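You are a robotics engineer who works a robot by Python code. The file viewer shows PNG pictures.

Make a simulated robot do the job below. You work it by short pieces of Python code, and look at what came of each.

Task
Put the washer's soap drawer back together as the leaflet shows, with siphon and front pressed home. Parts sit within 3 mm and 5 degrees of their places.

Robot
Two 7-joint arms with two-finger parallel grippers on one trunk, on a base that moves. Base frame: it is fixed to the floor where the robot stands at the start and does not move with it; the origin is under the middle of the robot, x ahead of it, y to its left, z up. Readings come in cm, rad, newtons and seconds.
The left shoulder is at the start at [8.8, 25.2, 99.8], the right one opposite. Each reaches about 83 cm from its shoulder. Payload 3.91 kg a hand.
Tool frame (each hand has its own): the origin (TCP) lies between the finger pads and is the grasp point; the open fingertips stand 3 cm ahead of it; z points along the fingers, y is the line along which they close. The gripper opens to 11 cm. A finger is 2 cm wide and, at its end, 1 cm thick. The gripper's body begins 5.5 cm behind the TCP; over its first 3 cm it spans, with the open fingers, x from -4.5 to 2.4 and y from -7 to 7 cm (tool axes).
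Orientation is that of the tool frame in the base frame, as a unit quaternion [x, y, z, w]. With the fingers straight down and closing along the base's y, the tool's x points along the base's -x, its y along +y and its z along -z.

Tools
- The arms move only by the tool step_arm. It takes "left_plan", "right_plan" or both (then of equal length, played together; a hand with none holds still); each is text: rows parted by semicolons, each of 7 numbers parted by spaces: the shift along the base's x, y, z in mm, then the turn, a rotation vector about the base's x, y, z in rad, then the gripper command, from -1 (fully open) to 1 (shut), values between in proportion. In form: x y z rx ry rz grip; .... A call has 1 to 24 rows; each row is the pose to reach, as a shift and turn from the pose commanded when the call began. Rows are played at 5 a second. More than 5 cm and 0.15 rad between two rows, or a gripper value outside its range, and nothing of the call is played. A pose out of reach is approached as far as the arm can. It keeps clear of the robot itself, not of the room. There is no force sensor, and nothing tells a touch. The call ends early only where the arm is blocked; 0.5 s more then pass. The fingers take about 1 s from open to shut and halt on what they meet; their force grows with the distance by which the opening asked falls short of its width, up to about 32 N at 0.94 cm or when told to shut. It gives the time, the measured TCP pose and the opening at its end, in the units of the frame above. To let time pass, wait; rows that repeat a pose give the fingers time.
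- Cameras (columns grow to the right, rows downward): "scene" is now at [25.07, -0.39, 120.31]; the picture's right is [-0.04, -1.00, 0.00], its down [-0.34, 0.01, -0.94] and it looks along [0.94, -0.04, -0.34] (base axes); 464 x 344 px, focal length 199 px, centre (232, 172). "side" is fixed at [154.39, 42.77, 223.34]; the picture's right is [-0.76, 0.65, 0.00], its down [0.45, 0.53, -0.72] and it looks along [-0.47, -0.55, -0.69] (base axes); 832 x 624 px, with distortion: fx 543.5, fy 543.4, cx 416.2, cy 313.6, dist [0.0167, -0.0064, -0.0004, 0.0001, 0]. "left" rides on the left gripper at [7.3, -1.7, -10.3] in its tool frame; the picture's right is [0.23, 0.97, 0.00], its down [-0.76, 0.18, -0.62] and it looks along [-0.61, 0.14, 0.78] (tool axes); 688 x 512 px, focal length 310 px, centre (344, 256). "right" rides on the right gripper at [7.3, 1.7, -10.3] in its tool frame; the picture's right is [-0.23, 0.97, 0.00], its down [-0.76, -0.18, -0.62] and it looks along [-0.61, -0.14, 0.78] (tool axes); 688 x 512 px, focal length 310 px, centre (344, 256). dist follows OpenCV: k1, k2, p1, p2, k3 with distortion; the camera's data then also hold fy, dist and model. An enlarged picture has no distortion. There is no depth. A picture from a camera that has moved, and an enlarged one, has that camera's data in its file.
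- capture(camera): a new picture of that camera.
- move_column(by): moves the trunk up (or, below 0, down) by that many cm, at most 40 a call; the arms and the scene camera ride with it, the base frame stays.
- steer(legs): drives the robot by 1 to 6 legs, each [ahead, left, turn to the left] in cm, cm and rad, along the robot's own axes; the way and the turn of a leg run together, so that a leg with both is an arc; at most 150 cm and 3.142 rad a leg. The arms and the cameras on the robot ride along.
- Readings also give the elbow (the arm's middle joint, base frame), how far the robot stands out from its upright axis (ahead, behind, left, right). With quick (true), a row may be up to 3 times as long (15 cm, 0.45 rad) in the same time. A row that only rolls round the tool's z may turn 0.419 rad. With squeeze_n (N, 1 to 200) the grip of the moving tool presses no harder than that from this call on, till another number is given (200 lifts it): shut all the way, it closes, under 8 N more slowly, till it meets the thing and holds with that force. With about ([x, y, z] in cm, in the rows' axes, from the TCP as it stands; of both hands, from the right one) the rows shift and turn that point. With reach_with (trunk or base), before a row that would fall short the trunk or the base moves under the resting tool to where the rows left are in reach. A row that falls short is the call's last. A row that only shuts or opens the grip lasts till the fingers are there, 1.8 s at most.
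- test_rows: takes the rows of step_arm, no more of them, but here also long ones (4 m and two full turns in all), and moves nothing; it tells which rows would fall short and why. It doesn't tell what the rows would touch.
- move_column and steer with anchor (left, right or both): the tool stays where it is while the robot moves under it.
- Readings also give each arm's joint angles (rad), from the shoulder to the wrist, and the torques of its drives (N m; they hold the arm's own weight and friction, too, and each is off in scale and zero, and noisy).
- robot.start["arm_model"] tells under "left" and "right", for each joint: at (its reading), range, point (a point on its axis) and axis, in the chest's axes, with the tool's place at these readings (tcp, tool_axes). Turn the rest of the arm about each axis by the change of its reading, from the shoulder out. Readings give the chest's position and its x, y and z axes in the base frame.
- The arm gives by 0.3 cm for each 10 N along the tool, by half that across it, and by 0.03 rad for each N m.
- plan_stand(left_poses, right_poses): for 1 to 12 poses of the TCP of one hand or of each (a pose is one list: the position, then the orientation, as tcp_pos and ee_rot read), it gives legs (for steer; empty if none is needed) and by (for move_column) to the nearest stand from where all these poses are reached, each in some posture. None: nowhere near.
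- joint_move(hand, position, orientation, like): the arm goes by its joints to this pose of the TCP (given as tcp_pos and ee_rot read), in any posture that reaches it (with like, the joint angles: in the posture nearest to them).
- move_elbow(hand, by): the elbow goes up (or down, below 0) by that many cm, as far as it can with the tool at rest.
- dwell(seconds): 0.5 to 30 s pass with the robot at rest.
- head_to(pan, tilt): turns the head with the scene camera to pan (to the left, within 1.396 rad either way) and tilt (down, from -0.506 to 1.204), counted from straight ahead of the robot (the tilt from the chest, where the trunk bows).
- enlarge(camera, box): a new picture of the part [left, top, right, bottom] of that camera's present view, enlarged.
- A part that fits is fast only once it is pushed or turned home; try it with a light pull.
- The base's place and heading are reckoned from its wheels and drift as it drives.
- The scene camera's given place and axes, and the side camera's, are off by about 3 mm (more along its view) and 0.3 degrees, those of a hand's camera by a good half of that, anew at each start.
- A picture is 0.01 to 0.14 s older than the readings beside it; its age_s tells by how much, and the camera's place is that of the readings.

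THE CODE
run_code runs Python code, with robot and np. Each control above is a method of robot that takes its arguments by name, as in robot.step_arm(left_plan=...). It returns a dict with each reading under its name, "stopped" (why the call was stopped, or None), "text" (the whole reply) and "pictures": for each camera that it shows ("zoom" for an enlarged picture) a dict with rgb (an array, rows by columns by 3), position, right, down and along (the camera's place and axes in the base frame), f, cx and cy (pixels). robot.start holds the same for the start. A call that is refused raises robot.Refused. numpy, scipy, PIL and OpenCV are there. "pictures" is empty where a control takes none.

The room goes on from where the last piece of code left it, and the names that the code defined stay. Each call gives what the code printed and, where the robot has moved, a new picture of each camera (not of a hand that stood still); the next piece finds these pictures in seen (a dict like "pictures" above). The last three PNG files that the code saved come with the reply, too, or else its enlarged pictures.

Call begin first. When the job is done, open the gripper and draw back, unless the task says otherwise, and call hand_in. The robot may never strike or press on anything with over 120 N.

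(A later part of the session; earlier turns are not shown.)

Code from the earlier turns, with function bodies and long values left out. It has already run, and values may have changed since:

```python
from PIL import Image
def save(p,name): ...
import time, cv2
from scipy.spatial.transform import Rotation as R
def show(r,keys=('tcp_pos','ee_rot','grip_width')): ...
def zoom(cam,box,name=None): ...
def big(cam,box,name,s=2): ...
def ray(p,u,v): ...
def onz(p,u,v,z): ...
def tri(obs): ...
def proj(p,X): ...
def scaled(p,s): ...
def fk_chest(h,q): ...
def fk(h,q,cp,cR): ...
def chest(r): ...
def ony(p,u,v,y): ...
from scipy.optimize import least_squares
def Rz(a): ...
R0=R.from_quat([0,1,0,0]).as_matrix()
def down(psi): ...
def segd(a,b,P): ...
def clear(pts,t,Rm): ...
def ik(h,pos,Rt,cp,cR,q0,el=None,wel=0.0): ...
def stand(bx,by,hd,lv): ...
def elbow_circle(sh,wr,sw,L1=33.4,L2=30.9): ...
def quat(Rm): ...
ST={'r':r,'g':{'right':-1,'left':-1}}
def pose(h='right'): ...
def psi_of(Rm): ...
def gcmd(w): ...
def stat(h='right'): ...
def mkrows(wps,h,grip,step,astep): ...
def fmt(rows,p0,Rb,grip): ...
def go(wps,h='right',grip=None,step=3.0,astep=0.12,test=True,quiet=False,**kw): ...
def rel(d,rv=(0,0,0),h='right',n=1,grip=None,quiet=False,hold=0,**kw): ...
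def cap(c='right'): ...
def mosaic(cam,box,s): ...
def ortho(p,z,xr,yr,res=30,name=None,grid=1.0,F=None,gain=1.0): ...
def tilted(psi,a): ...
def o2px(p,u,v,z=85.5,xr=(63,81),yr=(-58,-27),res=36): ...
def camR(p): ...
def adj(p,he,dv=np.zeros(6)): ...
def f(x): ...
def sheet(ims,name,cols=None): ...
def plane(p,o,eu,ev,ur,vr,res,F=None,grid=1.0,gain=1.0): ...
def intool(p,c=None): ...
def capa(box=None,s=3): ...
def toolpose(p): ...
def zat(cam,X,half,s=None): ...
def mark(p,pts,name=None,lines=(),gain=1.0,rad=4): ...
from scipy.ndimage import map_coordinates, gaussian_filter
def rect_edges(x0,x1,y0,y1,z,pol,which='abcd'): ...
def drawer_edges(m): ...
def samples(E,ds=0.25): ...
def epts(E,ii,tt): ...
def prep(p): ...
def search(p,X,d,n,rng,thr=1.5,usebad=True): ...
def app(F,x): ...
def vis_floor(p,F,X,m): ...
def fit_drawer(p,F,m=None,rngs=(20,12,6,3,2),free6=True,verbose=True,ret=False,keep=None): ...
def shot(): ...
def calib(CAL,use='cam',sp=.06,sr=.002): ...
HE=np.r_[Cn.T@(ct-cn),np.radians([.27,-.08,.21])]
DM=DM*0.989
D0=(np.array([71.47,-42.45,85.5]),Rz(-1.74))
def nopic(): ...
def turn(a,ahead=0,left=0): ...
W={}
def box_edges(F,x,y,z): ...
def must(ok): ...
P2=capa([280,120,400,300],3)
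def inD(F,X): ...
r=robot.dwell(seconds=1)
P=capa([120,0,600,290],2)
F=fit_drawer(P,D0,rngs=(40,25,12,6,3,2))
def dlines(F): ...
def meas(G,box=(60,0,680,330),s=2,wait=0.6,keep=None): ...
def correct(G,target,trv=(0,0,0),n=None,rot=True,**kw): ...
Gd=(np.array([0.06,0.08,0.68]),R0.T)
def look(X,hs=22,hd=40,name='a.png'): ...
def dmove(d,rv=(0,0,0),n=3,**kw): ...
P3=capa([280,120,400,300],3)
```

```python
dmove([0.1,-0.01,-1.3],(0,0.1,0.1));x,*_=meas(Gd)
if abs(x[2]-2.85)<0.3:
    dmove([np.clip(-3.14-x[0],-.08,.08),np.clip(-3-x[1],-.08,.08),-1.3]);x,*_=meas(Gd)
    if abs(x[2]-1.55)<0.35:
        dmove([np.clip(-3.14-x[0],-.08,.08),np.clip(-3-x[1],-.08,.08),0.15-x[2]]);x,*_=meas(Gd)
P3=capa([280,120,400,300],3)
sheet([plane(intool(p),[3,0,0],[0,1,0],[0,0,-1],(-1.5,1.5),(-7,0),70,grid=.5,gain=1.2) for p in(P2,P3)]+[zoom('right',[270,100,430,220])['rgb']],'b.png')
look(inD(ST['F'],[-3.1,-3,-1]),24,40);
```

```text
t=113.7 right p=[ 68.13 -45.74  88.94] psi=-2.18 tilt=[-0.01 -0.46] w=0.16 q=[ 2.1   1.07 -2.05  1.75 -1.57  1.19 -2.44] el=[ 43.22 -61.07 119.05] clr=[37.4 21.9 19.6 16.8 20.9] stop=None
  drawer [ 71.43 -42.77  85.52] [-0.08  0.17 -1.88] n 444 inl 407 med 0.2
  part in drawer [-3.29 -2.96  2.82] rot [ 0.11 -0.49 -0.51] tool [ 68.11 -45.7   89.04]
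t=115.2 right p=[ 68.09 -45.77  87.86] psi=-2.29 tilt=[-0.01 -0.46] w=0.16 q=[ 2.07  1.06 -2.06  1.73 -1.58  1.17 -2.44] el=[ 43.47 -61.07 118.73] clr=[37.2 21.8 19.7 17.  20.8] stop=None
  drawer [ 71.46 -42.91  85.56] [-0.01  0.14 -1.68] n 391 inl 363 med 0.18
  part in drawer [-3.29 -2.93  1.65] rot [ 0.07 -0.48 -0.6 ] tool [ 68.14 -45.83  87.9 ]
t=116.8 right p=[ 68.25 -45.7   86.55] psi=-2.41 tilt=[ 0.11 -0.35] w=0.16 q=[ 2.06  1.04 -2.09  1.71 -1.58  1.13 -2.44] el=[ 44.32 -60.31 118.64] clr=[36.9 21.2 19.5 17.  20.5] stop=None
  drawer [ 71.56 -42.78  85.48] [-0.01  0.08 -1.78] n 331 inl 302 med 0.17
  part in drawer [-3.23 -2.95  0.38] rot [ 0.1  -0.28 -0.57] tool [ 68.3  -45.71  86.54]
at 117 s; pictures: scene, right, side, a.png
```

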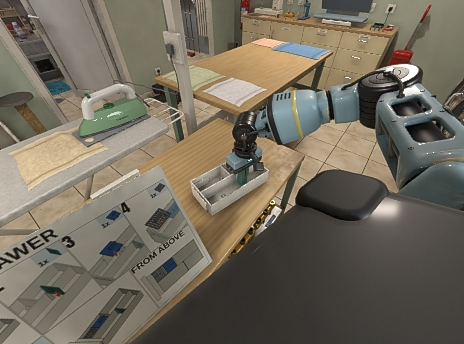

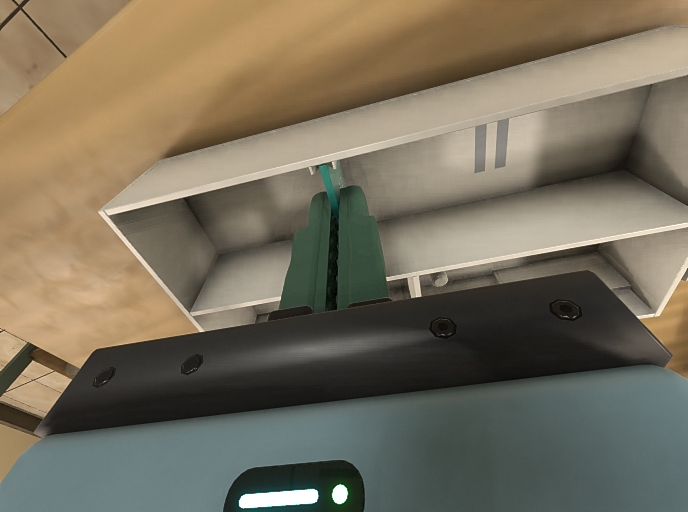

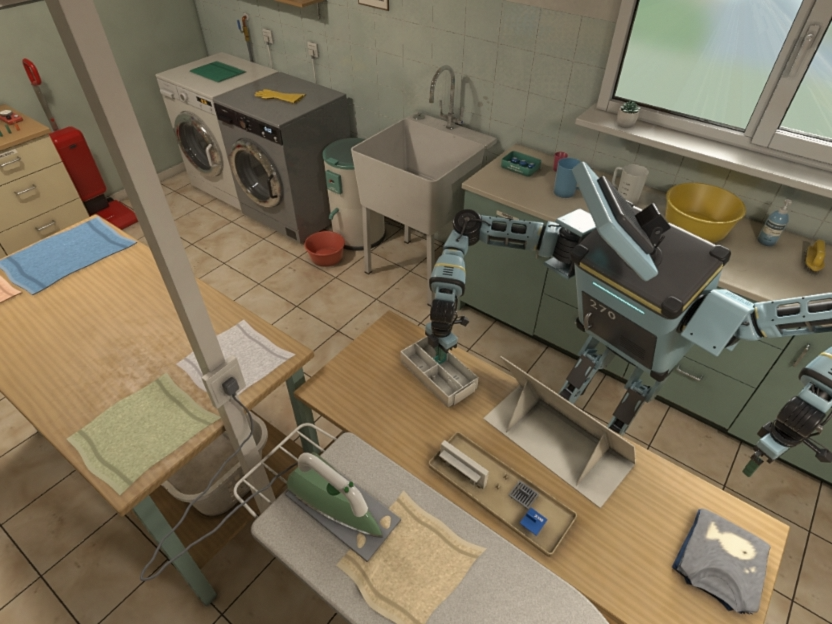

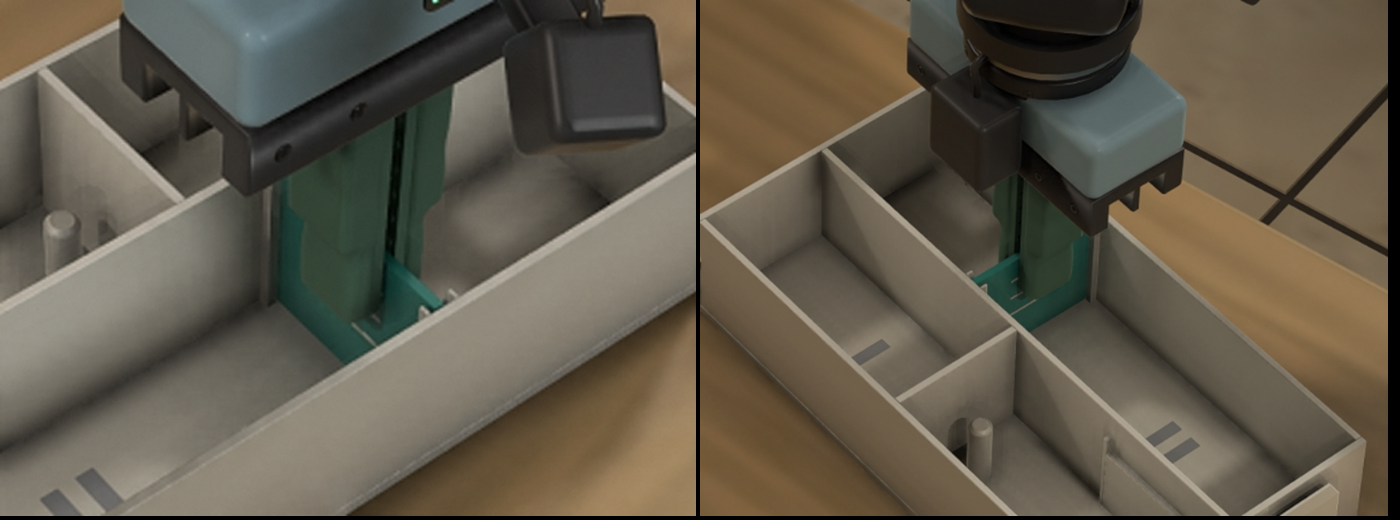

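```python
rel([0,0,0],grip=gcmd(2.0),hold=4)
dmove([0,0,5],n=4)
must(go([(inD(ST['F'],[0,0,13]),down(-30))],grip=-1))
ST['r']=robot.dwell(seconds=.6)
P=capa([120,0,600,300],3);F=fit_drawer(P,ST['F']);ST['F']=F
a=ortho(P,-0.1,(-7,1),(-5,-1),70,F=F,grid=.5)
b=plane(P,[0,-2.85,0],[1,0,0],[0,0,1],(-7,1),(-6,1),70,F,grid=.5,gain=1.3)
sheet([a,b],'a.png')
```

```text
t=118.8 right p=[ 68.29 -45.73  86.22] psi=-2.06 tilt=[ 0.11 -0.35] w=1.94 q=[ 2.06  1.04 -2.1   1.71 -1.58  1.13 -2.44] el=[ 44.59 -60.49 118.7 ] clr=[36.9 21.3 19.6 17.1 20.6] stop=None
t=120.0 right p=[ 68.32 -45.78  91.27] psi=-2.06 tilt=[ 0.11 -0.35] w=1.94 q=[ 2.15  1.08 -2.05  1.76 -1.54  1.24 -2.45] el=[ 43.16 -61.03 119.81] clr=[37.5 22.1 19.5 16.6 21. ] stop=None
t=121.5 right p=[ 71.31 -42.8   98.46] psi=-29.91 tilt=[-0.02  0.36] w=11.01 q=[ 2.22  0.97 -1.97  1.67 -1.43  1.38 -1.96] el=[ 45.97 -58.73 122.79] clr=[37.1 20.8 16.9 15.  15.1] stop=None
  drawer [ 71.47 -42.96  85.56] [ 0.02  0.04 -1.84] n 588 inl 560 med 0.28
at 122 s; pictures: scene, right, side, a.png
```

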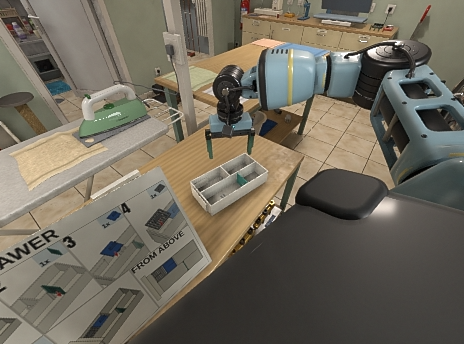

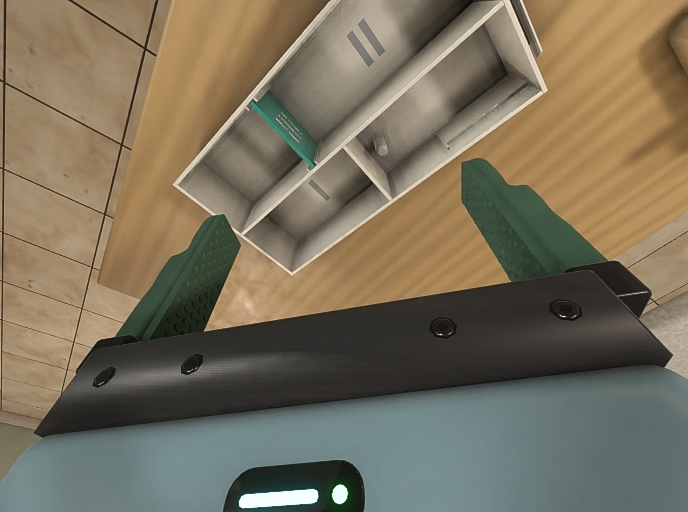

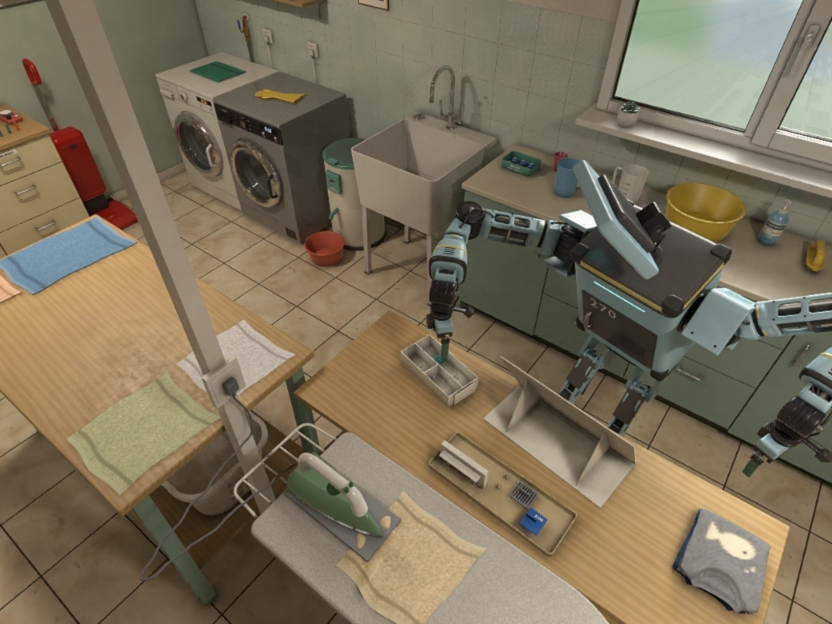

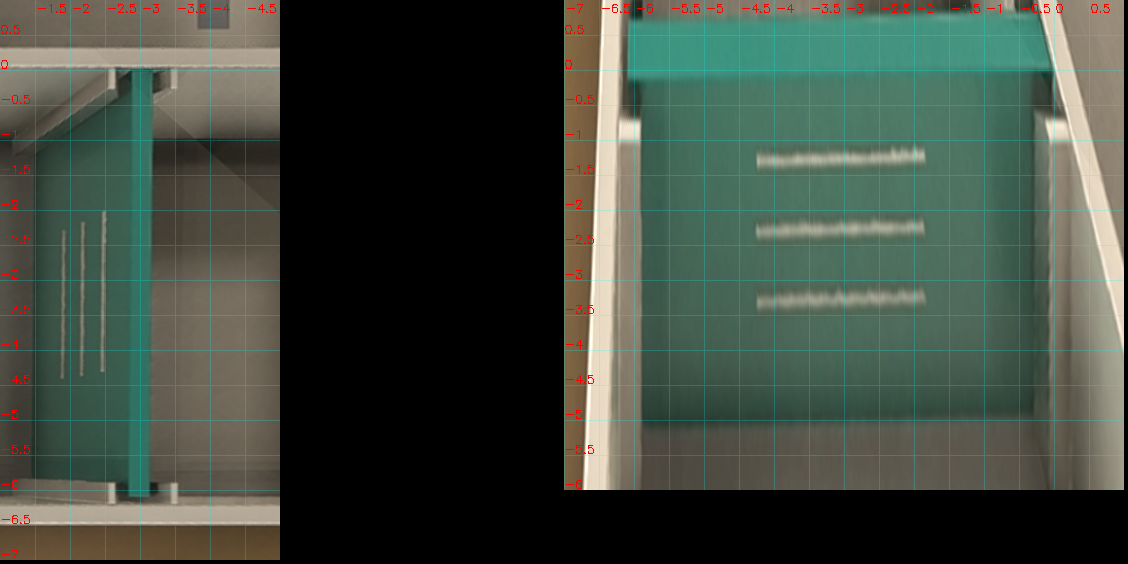

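```python
def elbow_up(by=10):
    r=robot.move_elbow(hand='right',by=by);ST['r']=r
def to_tray(psi_pre,hd=0.78):
    must(go([([69,-44,106],down((psi_of(pose()[1])+psi_pre)/2 if abs(psi_of(pose()[1])-psi_pre)<170 else psi_pre)),([68.2,-44.3,114],down(psi_pre))],quiet=True))
    elbow_up(15)
    turn(hd+0.02-ST['r']['robot x, y, heading'][2])
to_tray(-125)
must(go([([86,6,110],down(-81.7))],quiet=True))
must(go([([88,12,95],down(-81.7))]))
ST['r']=robot.dwell(seconds=.6)
W['s1']=capa([250,60,470,230],3.1)
must(go([([87,12,96],down(-170))],quiet=True))
must(go([([86.5,8,95],down(110))]))
ST['r']=robot.dwell(seconds=.6)
W['s2']=capa([220,80,440,250],3.1)
sheet([W['s1']['rgb'],W['s2']['rgb']],'a.png')
```

```text
base [19.9, -7.83, 0.776]
t=129.4 right p=[ 79.98   0.2  113.99] psi=-80.59 tilt=[ 0.09 -0.07] w=11.01 q=[ 2.96  0.82 -2.56  1.68 -0.97  1.39 -0.47] el=[ 68.36 -28.22 136.6 ] clr=[18.2 19.9 15.8 12.5 17.8] stop=None
t=132.3 right p=[88.24 12.09 95.03] psi=-81.56 tilt=[-0.01  0.16] w=11.01 q=[ 2.16  0.59 -2.16  1.05 -1.17  1.26 -0.59] el=[ 73.19 -13.61 122.42] clr=[ 7.8  7.5 16.5 14.1 17.5] stop=None
t=138.6 right p=[86.46  7.97 95.14] psi=109.95 tilt=[ 0.03 -0.16] w=11.01 q=[ 2.26  0.73 -2.21  1.31 -1.23  1.22  2.45] el=[ 73.96 -18.38 123.82] clr=[ 8.7  8.4 14.3 12.2 17.7] stop=None
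at 139 s; pictures: scene, right, left, side, a.png
```

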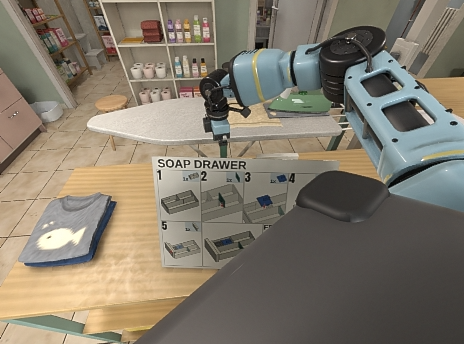

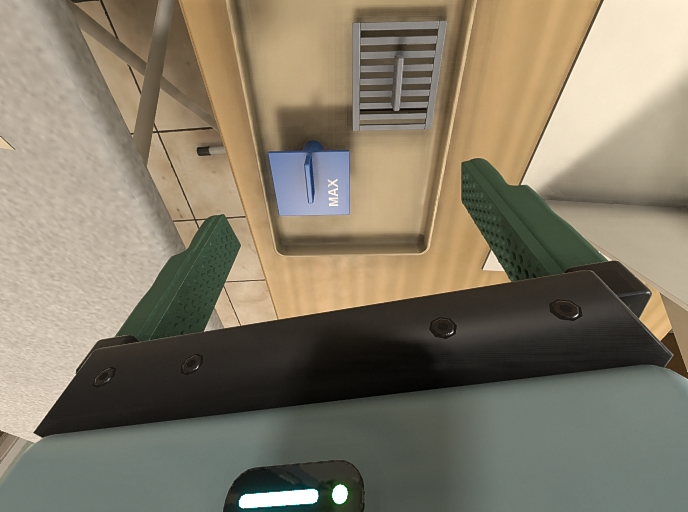

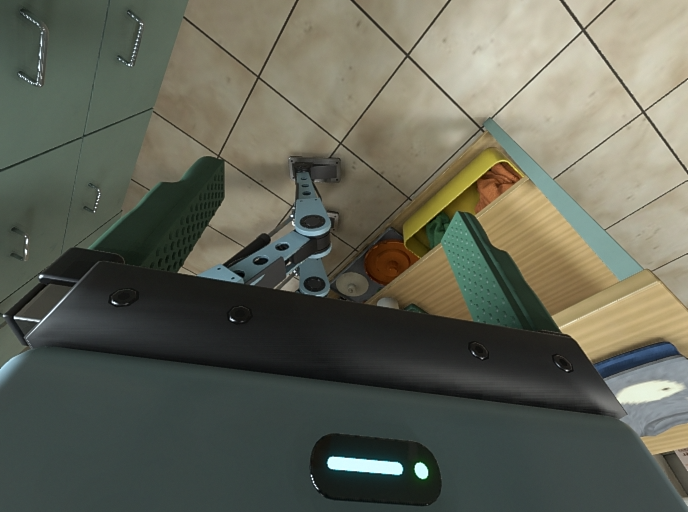

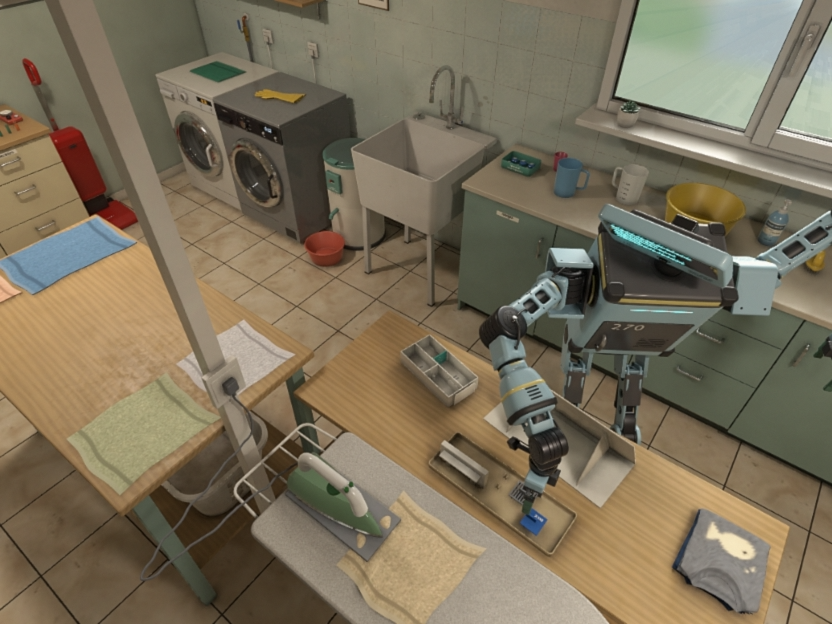

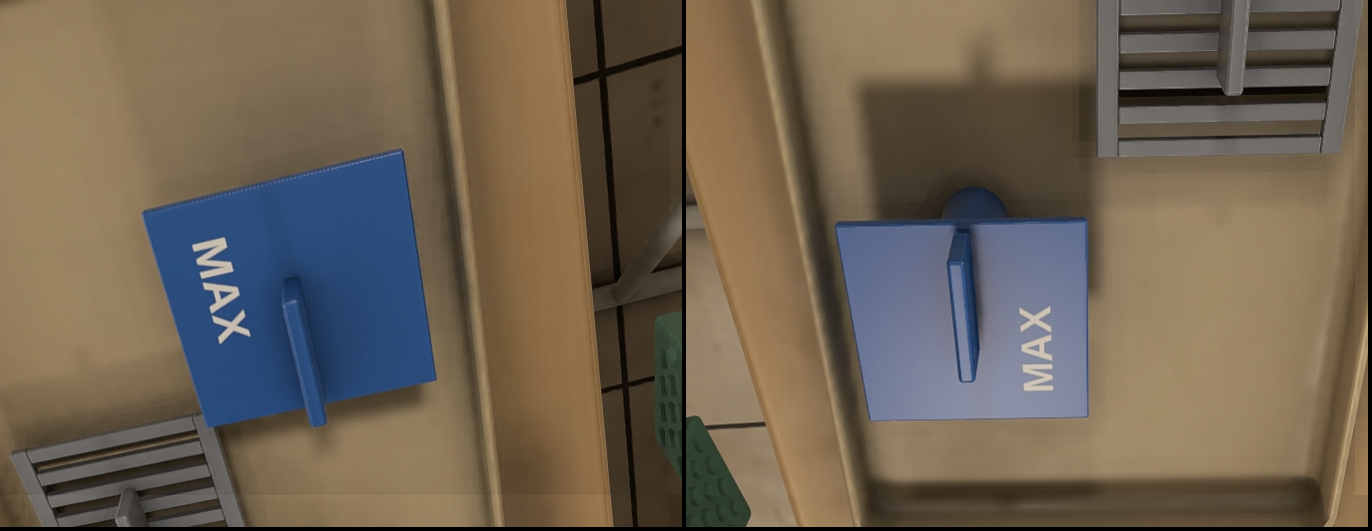

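```python
SP={}
for n,a,b in(('fn',(143,213),(402,416)),('ff',(403,153),(184,420)),('bf',(436,380),(150,226)),('bn',(210,427),(401,222)),('tf',(292,282),(281,380)),('tb',(319,424),(272,262))):
    SP[n],e=tri([(W['s1'],*a),(W['s2'],*b)]);print(n,SP[n],e)
c=np.mean([SP[k] for k in('fn','ff','bf','bn')],0);ex=SP['ff']-SP['fn']+SP['bf']-SP['bn'];ey=SP['ff']-SP['bf']+SP['fn']-SP['bn']
print(c,np.linalg.norm(ex)/2,np.linalg.norm(ey)/2,np.degrees(np.arctan2(ex[1],ex[0])),np.degrees(np.arctan2(-ey[0],ey[1])),np.degrees(ex[2]/np.linalg.norm(ex)),np.degrees(ey[2]/np.linalg.norm(ey)))
Fs=(c,Rz(np.degrees(np.arctan2(ex[1],ex[0]))))
for k in('tf','tb'):print(k,Fs[1].T@(SP[k]-c))
must(go([([84,1,92],tilted(105,-15))]))
ST['r']=robot.dwell(seconds=.6)
W['s3']=capa([170,90,390,260],3.1)
zb=80.5-c[2]
sheet([W['s3']['rgb'],ortho(W['s2'],zb,(-2,2),(-3,1),100,F=Fs,grid=.5,gain=1.6),ortho(W['s3'],zb,(-2,2),(-3,1),100,F=Fs,grid=.5,gain=1.6)],'a.png')
```

```text
fn [85.07 13.33 83.46] [0.019, 0.019]
ff [90.71 14.08 83.54] [0.009, 0.009]
bf [91.4   8.98 83.69] [0.007, 0.007]
bn [85.8  8.2 83.7] [0.015, 0.015]
tf [88.2  11.98 84.68] [0.008, 0.008]
tb [88.53  8.85 85.23] [0.012, 0.012]
[88.25 11.15 83.6 ] 5.672145918425494 5.169241702589088 7.706908464022017 7.972840620272763 0.3420785995137623 -2.111754489679243
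tf [0.07 0.83 1.08]
tb [-0.02 -2.31  1.63]
t=140.3 right p=[83.87  1.04 91.92] psi=104.77 tilt=[14.44  4.25] w=11.01 q=[ 2.22  1.1  -2.15  1.63 -1.29  1.    2.49] el=[ 73.54 -29.86 120.57] clr=[ 8.7  5.  11.9 11.  15.4] stop=None
at 141 s; pictures: scene, right, side
```

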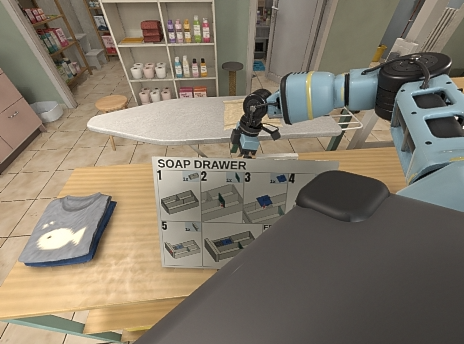

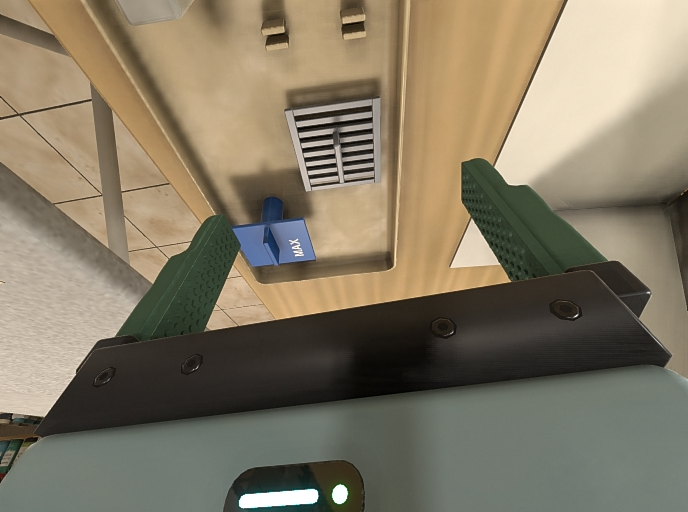

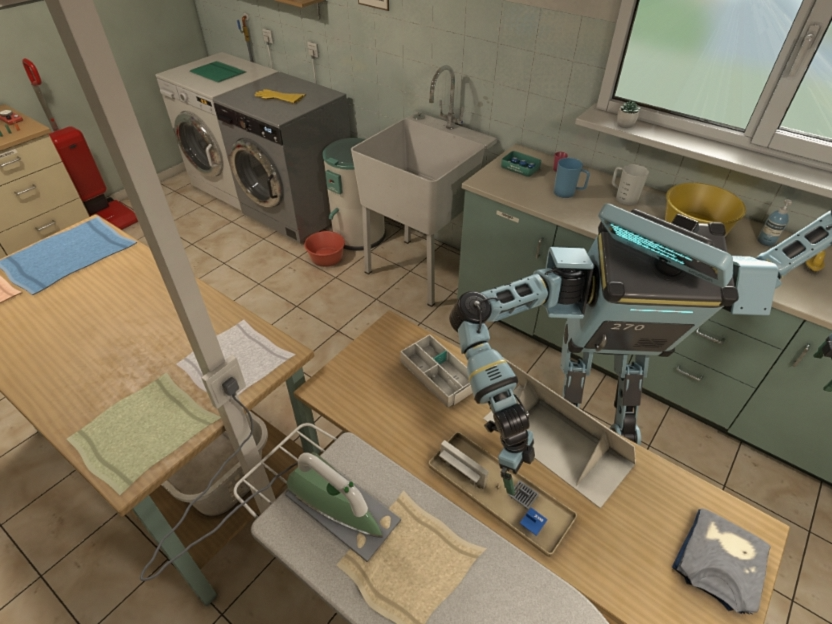

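```python
Image.fromarray(np.hstack([W['s3']['rgb'][:400],ortho(W['s2'],zb,(-2,2),(-3,1),100,F=Fs,grid=.5,gain=1.6),ortho(W['s3'],zb,(-2,2),(-3,1),100,F=Fs,grid=.5,gain=1.6)])).save('a.png')
sheet([plane(W[k],[0,0,0],[0,1,0],[0,0,1],(-3.5,3.5),(-4,2.5),60,Fs,grid=.5,gain=1.5) for k in('s1','s2')]+[ortho(W[k],0,(-3.5,3.5),(-3.5,3.5),60,F=Fs,grid=.5,gain=1.3) for k in('s1','s2')],'b.png')
```

```text
at 141 s; pictures: a.png, b.png
```

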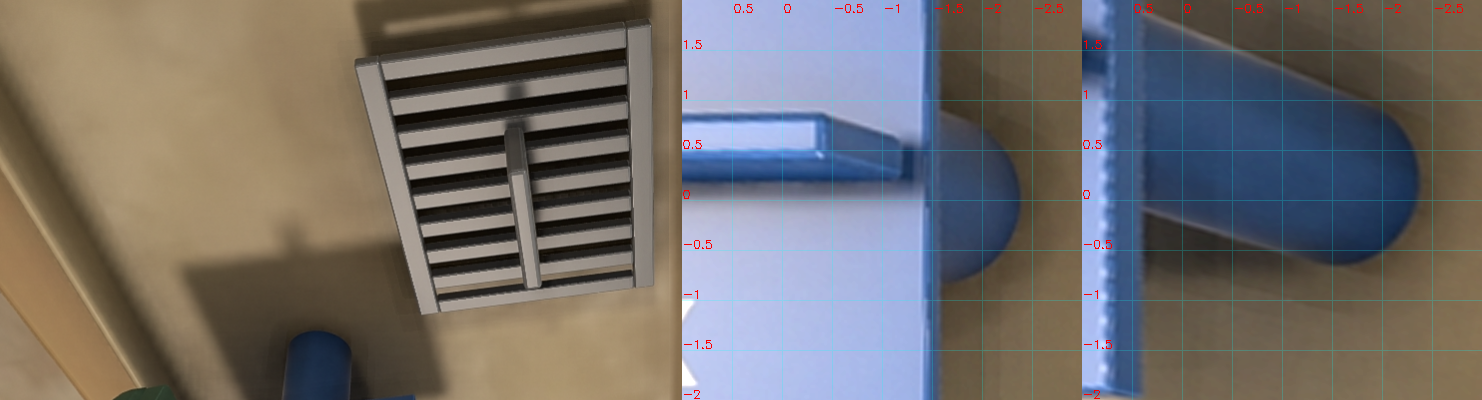

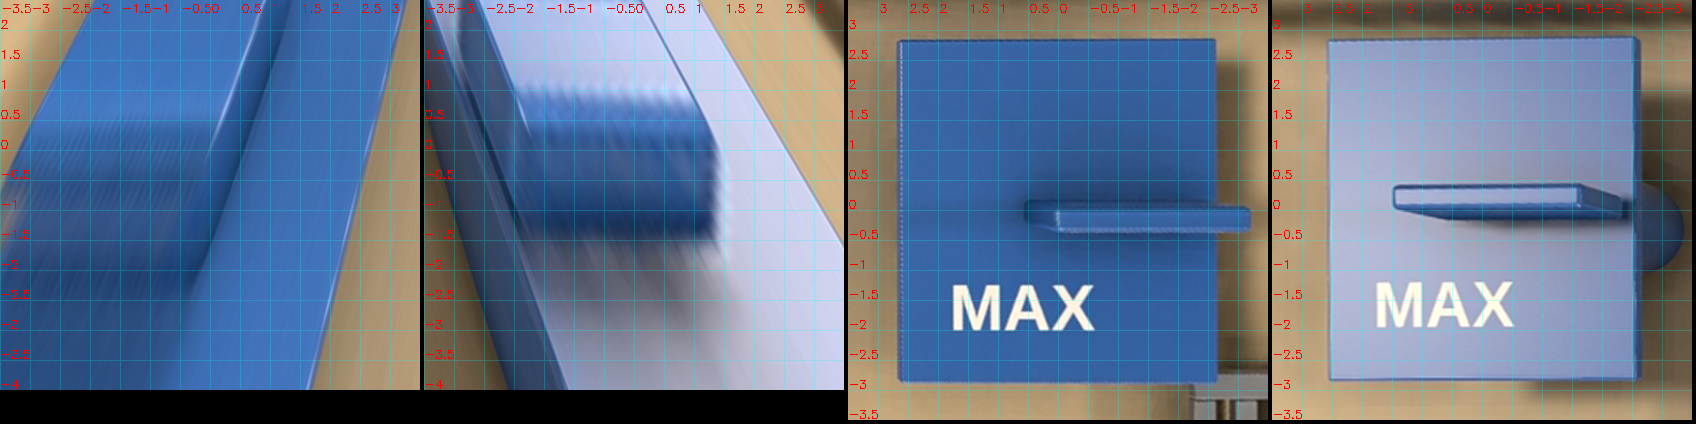

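```python
def prep2(p,chan):
    q=dict(p);im=p['rgb'].astype(float);r,g,b=im[...,0],im[...,1],im[...,2]
    q['gray']=gaussian_filter({'blue':(b-r)/(b+r+20)*150,'lum':b}[chan],1.0)
    bad=((g>r*1.1)&(g>b*1.05))|(im.max(2)<22)
    q['bad']=cv2.dilate(cv2.morphologyEx(bad.astype(np.uint8),cv2.MORPH_OPEN,np.ones((9,9))),np.ones((13,13)))>0
    return q
def plate_edges(p,F,hx,hy,t,inset=.15):
    c=F[1].T@(np.array(p['position'])-F[0]);E=[]
    for s in(-1,1):
        z=-t if s*c[0]>hx else 0;E.append(np.array([[s*hx,-hy+inset,z],[s*hx,hy-inset,z],[-s,0,0]],float))
        z=-t if s*c[1]>hy else 0;E.append(np.array([[-hx+inset,s*hy,z],[hx-inset,s*hy,z],[0,-s,0]],float))
    return E
def fit_edges(p,F,Efn,chan='blue',rngs=(25,14,7,3,2),w=(.01,.01,.3,10,10,.1),name=None,keep=None,thr=2):
    q=prep2(p,chan);w=np.array(w)
    for rng in rngs:
        E=Efn(p,F);ii,tt=samples(E,.08);X,d,n=epts(E,ii,tt)
        mm,nn,ok=search(q,X@F[1].T+F[0],d@F[1].T,n@F[1].T,rng,thr=thr)
        if keep is not None: ok&=keep(X)
        ww=w*np.array([1,1,30,30,30,1]) if rng>10 else w
        def f(x):
            G=app(F,x);return np.r_[np.sum((proj(p,X[ok]@G[1].T+G[0])-mm[ok])*nn[ok],1),ww*x]
        s=least_squares(f,np.zeros(6),loss='cauchy',f_scale=max(.6,rng/6));F=app(F,s.x)
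    res=s.fun[:-6];print('  fit',F[0],'n',ok.sum(),'per edge',np.bincount(ii[ok][abs(res)<1],minlength=len(E)),'med',np.median(abs(res)).round(2))
    if name: mark(p,[],name,[(inD(F,a),inD(F,b)) for a,b,_ in E])
    return F
sE=lambda p,F:plate_edges(p,F,2.835,2.585,.2)
Fs=(Fs[0],Rz(7.85)@R.from_euler('x',-2.1,degrees=True).as_matrix())
def rv_of(F): return np.degrees(R.from_matrix(F[1]).as_rotvec())
for k in('s1','s2','s3'): print(rv_of(fit_edges(W[k],Fs,sE)))
must(go([([86,6,97],down(110))],quiet=True))
must(go([([87,9,97],down(-170))],quiet=True))
Rs=Fs[1]@down(-90)
must(go([(inD(Fs,[0,-1.2,10]),Rs)],grip=gcmd(3.0),quiet=True))
elbow_up(8)
must(go([(inD(Fs,[0,-1.2,6]),Rs)],step=2))
ST['r']=robot.dwell(seconds=.6)
P=capa([240,90,460,260],3.1);Fs2=fit_edges(P,Fs,sE,name='a.png');print(rv_of(Fs2))
def tool_in(F,P):
    t,Rm=toolpose(P);return F[1].T@(t-F[0]),F[1].T@Rm
x,Rr=tool_in(Fs2,P);print(x,np.degrees(R.from_matrix(Rr@down(-90).T).as_rotvec()))
```

```text
fit [88.23 11.23 83.82] n 245 per edge [58 61 60 66] med 0.07
[-1.88  0.29  7.85]
  fit [88.24 11.03 83.85] n 214 per edge [52 37 60 63] med 0.07
[-1.55 -0.11  7.91]
  fit [88.52 10.59 83.8 ] n 118 per edge [60 38 10  3] med 0.07
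[-10.31  -2.47   5.95]
t=149.9 right p=[88.32 10.23 89.48] psi=-81.97 tilt=[-2.1  -0.15] w=2.97 q=[ 2.16  0.55 -2.38  1.06 -1.04  1.11 -0.62] el=[ 73.02 -12.6  121.66] clr=[ 7.   6.  16.3 16.3 18.4] stop=None
  fit [88.35 11.22 83.8 ] n 193 per edge [48 36 58 51] med 0.05
[-1.82  0.17  7.87]
[-0.18 -1.24  5.84] [-0.11 -0.18  0.11]
at 150 s; pictures: scene, right, side, a.png
```

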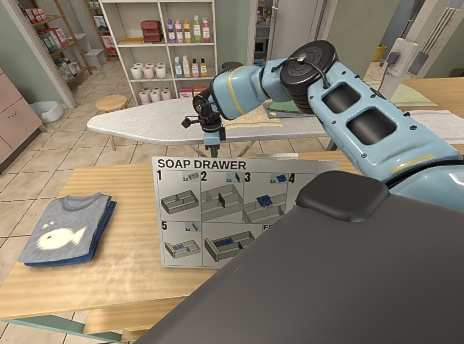

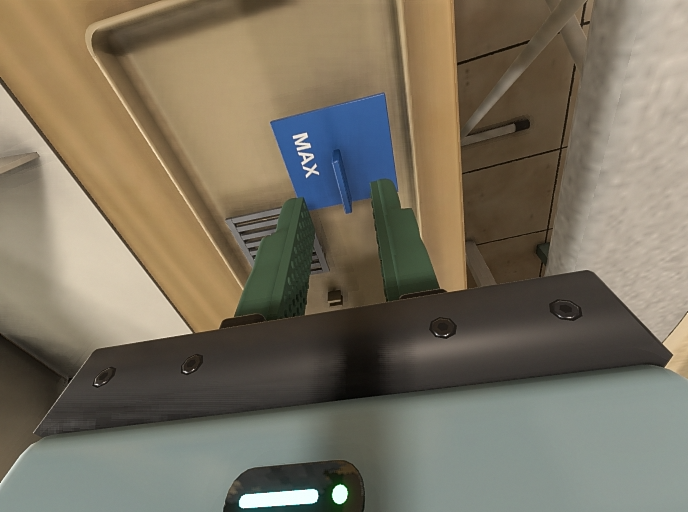

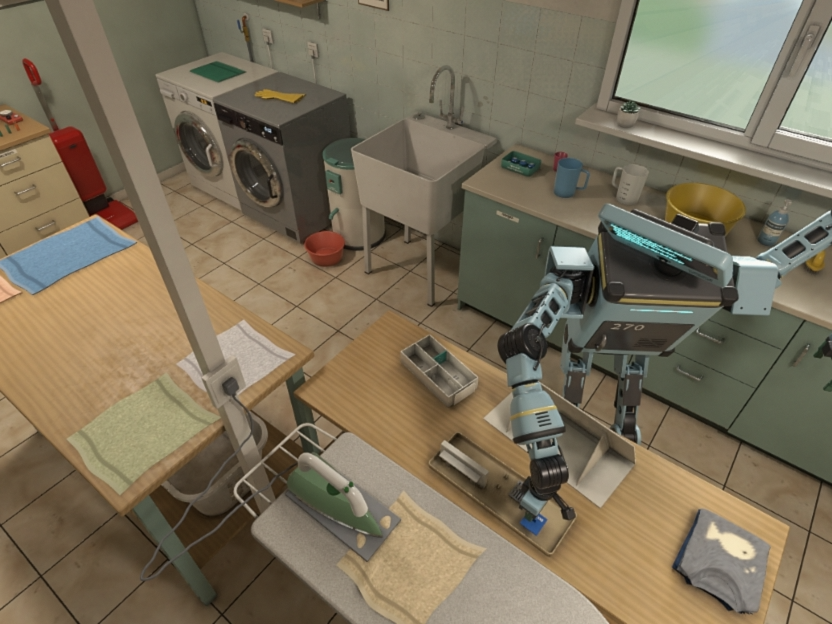

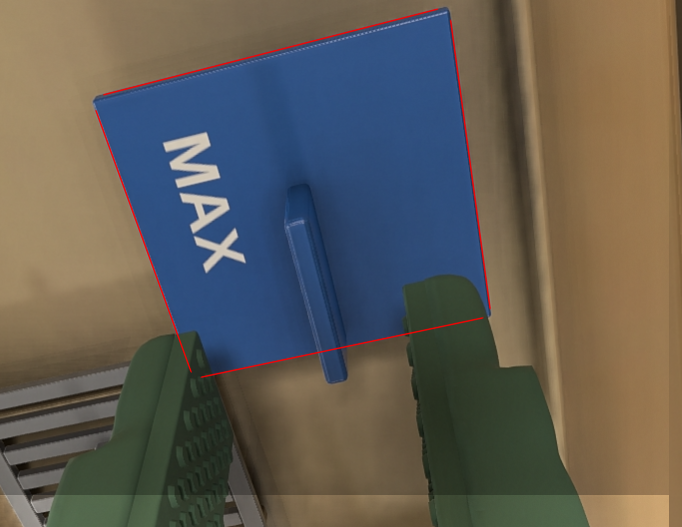

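```python
sE=lambda p,F:plate_edges(p,F,2.855,2.605,.2)
def pick_meas(F,Efn,psi,box=(230,100,450,270),name='a.png',**kw):
    ST['r']=robot.dwell(seconds=.6)
    P=capa(list(box),3.1);F=fit_edges(P,F,Efn,name=name,**kw);x,Rr=tool_in(F,P)
    print('  part rot',rv_of(F),'tool in part',x,np.degrees(R.from_matrix(Rr@down(psi).T).as_rotvec()));ST['P']=P
    return F,x,Rr
Fs2,x,Rr=pick_meas(Fs2,sE,-90)
rel(Fs2[1]@(np.array([0,-1.2,4.0])-x),n=3)
Fs2,x,Rr=pick_meas(Fs2,sE,-90,box=(230,100,450,300))
rel(Fs2[1]@(np.array([0,-1.2,3.2])-x),n=3)
Fs2,x,Rr=pick_meas(Fs2,sE,-90,box=(230,100,450,300))
```

```text
fit [88.34 11.17 83.7 ] n 174 per edge [49 37 55 33] med 0.05
  part rot [-1.77  0.2   7.87] tool in part [-0.17 -1.19  5.96] [-0.17 -0.2   0.12]
t=152.0 right p=[88.47 10.24 87.78] psi=-81.97 tilt=[-2.1  -0.15] w=2.97 q=[ 2.08  0.56 -2.28  1.02 -1.13  1.13 -0.61] el=[ 73.24 -12.58 119.65] clr=[ 5.4  4.5 16.5 17.3 19.2] stop=None
  fit [88.26 11.15 83.68] n 175 per edge [38 29 44 64] med 0.05
  part rot [-1.77  0.05  7.87] tool in part [ 0.02 -1.13  4.11] [-0.24 -0.03  0.11]
t=153.6 right p=[88.5  10.23 86.73] psi=-81.97 tilt=[-2.11  0.01] w=2.97 q=[ 2.01  0.58 -2.18  1.   -1.21  1.15 -0.6 ] el=[ 73.41 -13.02 117.97] clr=[ 4.1  3.4 16.6 17.8 19.6] stop=None
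  fit [88.26 11.22 83.68] n 170 per edge [37 26 42 65] med 0.05
  part rot [-1.64 -0.03  7.82] tool in part [ 0.03 -1.11  3.11] [-0.28  0.07  0.11]
at 154 s; pictures: scene, right, side, a.png
```

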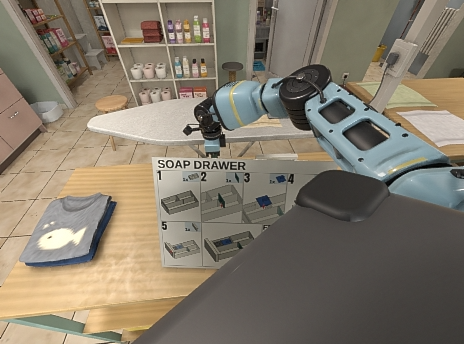

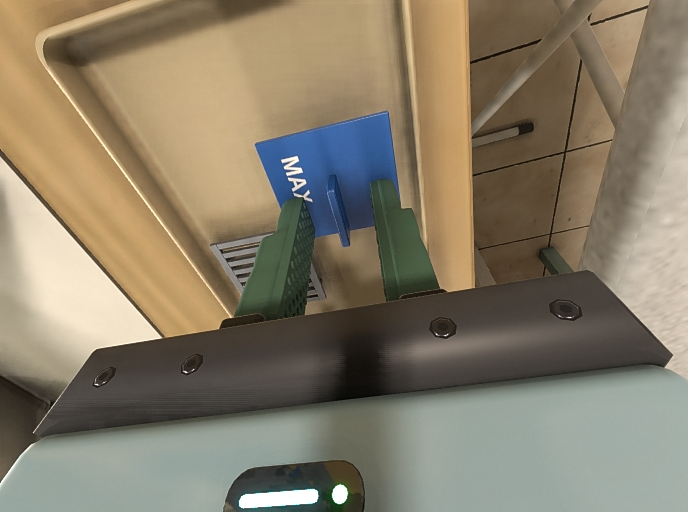

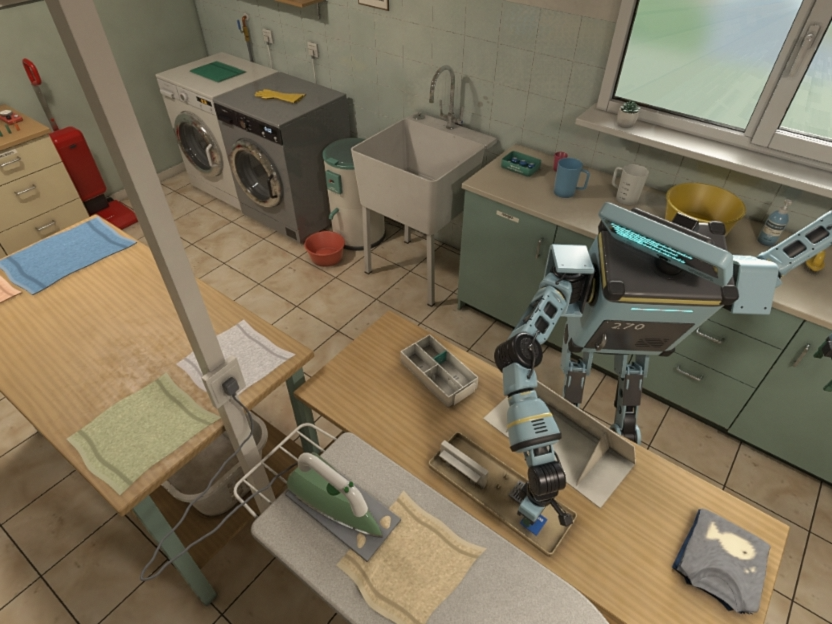

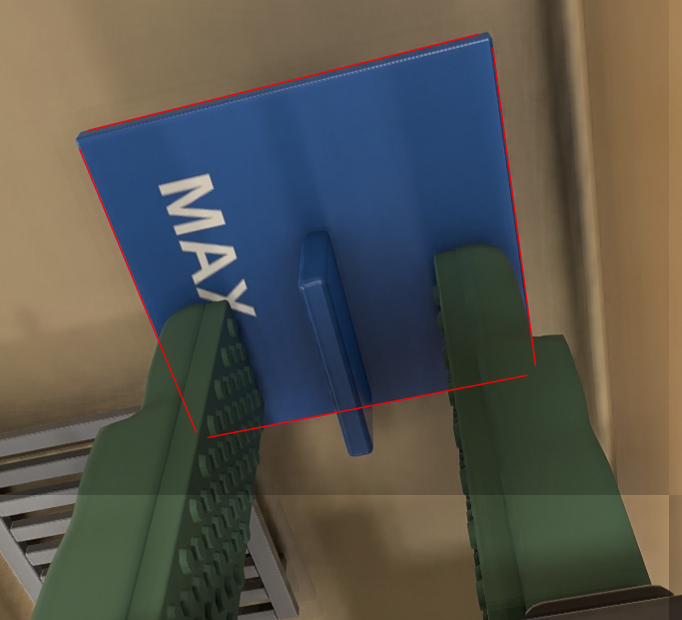

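```python
Gs0=(-Rr.T@x,Rr.T)
def inhand(G,Efn,box=(230,100,450,300),name='a.png',**kw):
    ST['r']=robot.dwell(seconds=.6)
    q=intool(capa(list(box),3.1));G=fit_edges(q,G,Efn,name=name,**kw);ST['q']=q
    return G
rel([0,0,0],grip=1,hold=5)
Gs=inhand(Gs0,sE,rngs=(10,6,3,2))
print(Gs0[0],Gs[0],np.degrees(R.from_matrix(Gs[1]@Gs0[1].T).as_rotvec()))
rel(Fs2[1]@[0,0,1.0]*np.array([.5,.5,1]),n=3)
rel([0,0,3.5],n=5)
Gs=inhand(Gs,sE,rngs=(10,6,3,2))
print(Gs[0],np.degrees(R.from_matrix(Gs[1]@down(-90)).as_rotvec()))
save(zat('side',pose()[0]-[0,0,4],45),'b.png')
```

```text
t=155.9 right p=[88.44 10.25 86.76] psi=-81.97 tilt=[-2.1  -0.15] w=0.31 q=[ 2.01  0.58 -2.19  1.   -1.21  1.15 -0.6 ] el=[ 73.56 -13.12 118.12] clr=[ 4.2  3.4 16.5 17.7 19.5] stop=None
  fit [1.12 0.01 3.11] n 194 per edge [53 13 61 66] med 0.04
[ 1.13 -0.02  3.11] [1.12 0.01 3.11] [ 0.24  0.02 -0.1 ]
t=157.5 right p=[88.52 10.3  87.89] psi=-81.97 tilt=[-1.85 -0.21] w=0.31 q=[ 2.04  0.59 -2.18  1.02 -1.21  1.16 -0.59] el=[ 73.45 -13.33 118.74] clr=[ 4.7  4.  16.5 17.2 19.1] stop=None
t=158.9 right p=[88.45 10.29 91.26] psi=-81.81 tilt=[-1.94 -0.14] w=0.31 q=[ 2.1   0.61 -2.17  1.06 -1.21  1.22 -0.58] el=[ 73.48 -13.97 120.29] clr=[ 6.3  5.8 16.4 15.6 18.1] stop=None
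  fit [1.12 0.01 3.12] n 181 per edge [40 13 61 67] med 0.06
[1.12 0.01 3.12] [0.32 0.27 0.05]
at 160 s; pictures: scene, right, side, a.png, b.png
```

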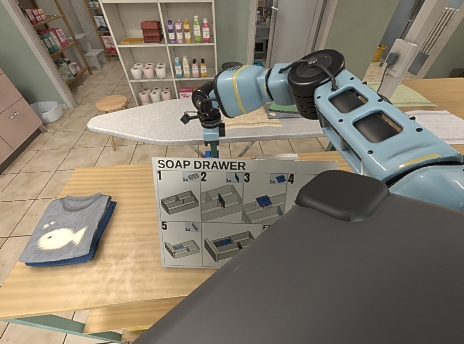

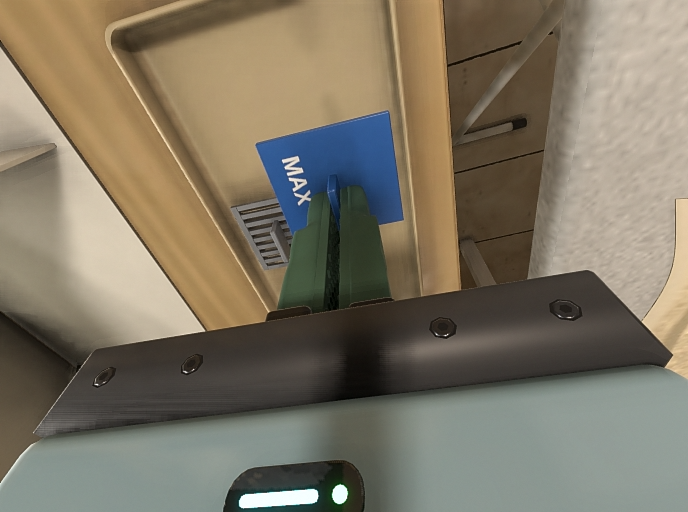

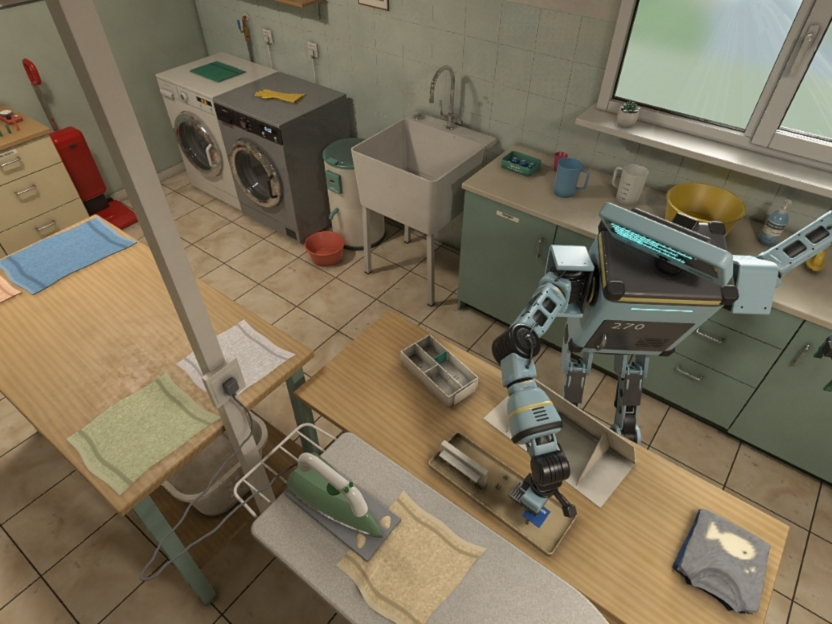

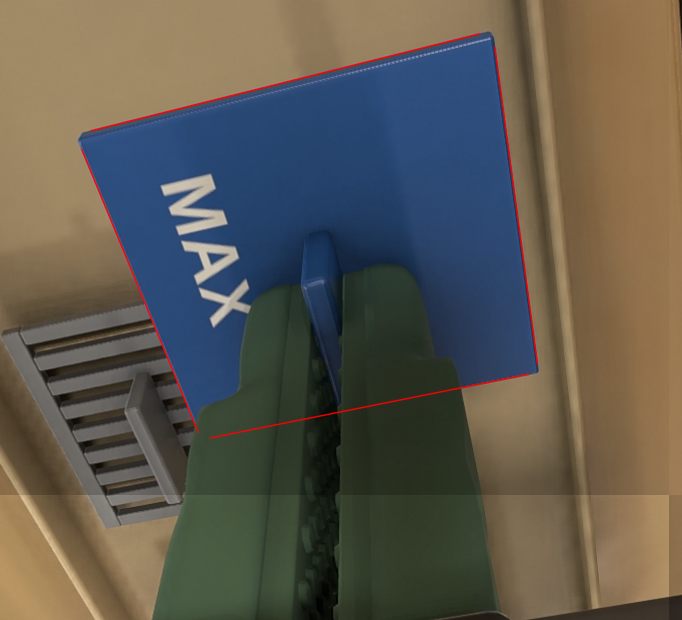

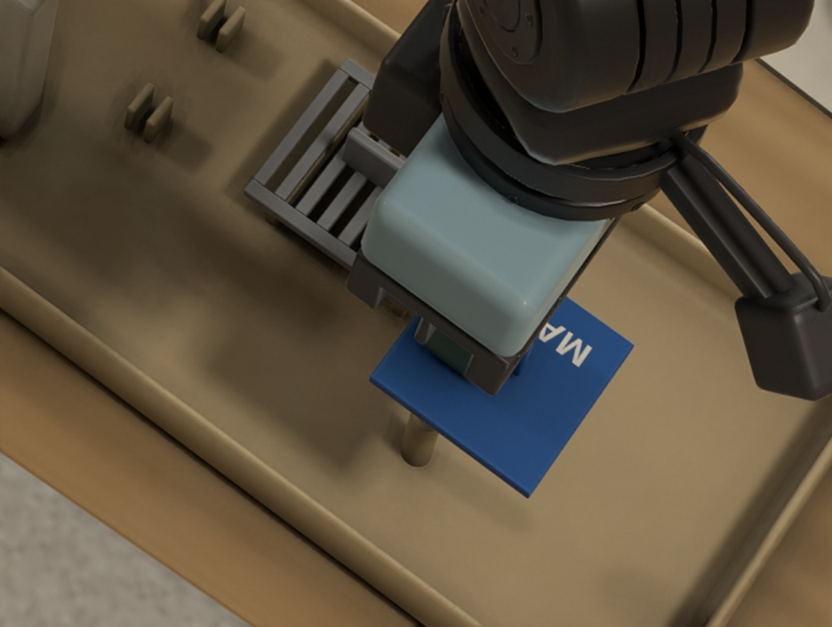

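```python
def to_drawer():
    turn(0.0-0.012-ST['r']['robot x, y, heading'][2])
    ST['r']=robot.head_to(pan=-0.7,tilt=0.8)
def relocate():
    ST['r']=robot.dwell(seconds=1)
    P=capa([60,0,680,300],2);F=fit_drawer(P,ST['F'],rngs=(40,25,12,6,3,2));ST['F']=F;mark(P,[],'a.png',dlines(F))
must(go([([88,9,104],down(-81.8)),([81,-1,114],down(-60))]))
to_drawer()
must(go([(inD(ST['F'],[3.25,1.7,16]),down(-91.8))]))
relocate()
```

```text
t=162.3 right p=[ 81.04  -1.11 114.22] psi=-60.51 tilt=[-0.07 -0.35] w=0.31 q=[ 2.65  1.03 -2.04  1.67 -1.23  1.68 -0.73] el=[ 71.63 -30.47 129.07] clr=[14.  15.2 16.4 13.3 17. ] stop=None
base [19.57, -7.88, 0.027]
t=164.8 right p=[ 69.01 -45.15 114.2 ] psi=-103.40 tilt=[-0.2 -0.3] w=0.31 q=[ 2.65  1.03 -2.04  1.67 -1.23  1.68 -0.74] el=[ 41.99 -59.96 128.9 ] clr=[37.9 30.  24.5 24.3 21.3] stop=None
t=167.5 right p=[ 74.66 -41.07 101.45] psi=-91.62 tilt=[-0.16  0.  ] w=0.31 q=[ 2.36  0.88 -2.07  1.55 -1.32  1.39 -0.93] el=[ 48.48 -56.58 125.35] clr=[35.5 20.2 16.4 17.  11.7] stop=None
  drawer [ 71.33 -42.94  85.63] [ 0.23 -0.06 -1.87] n 335 inl 334 med 0.22
at 168 s; pictures: scene, right, left, side, a.png
```

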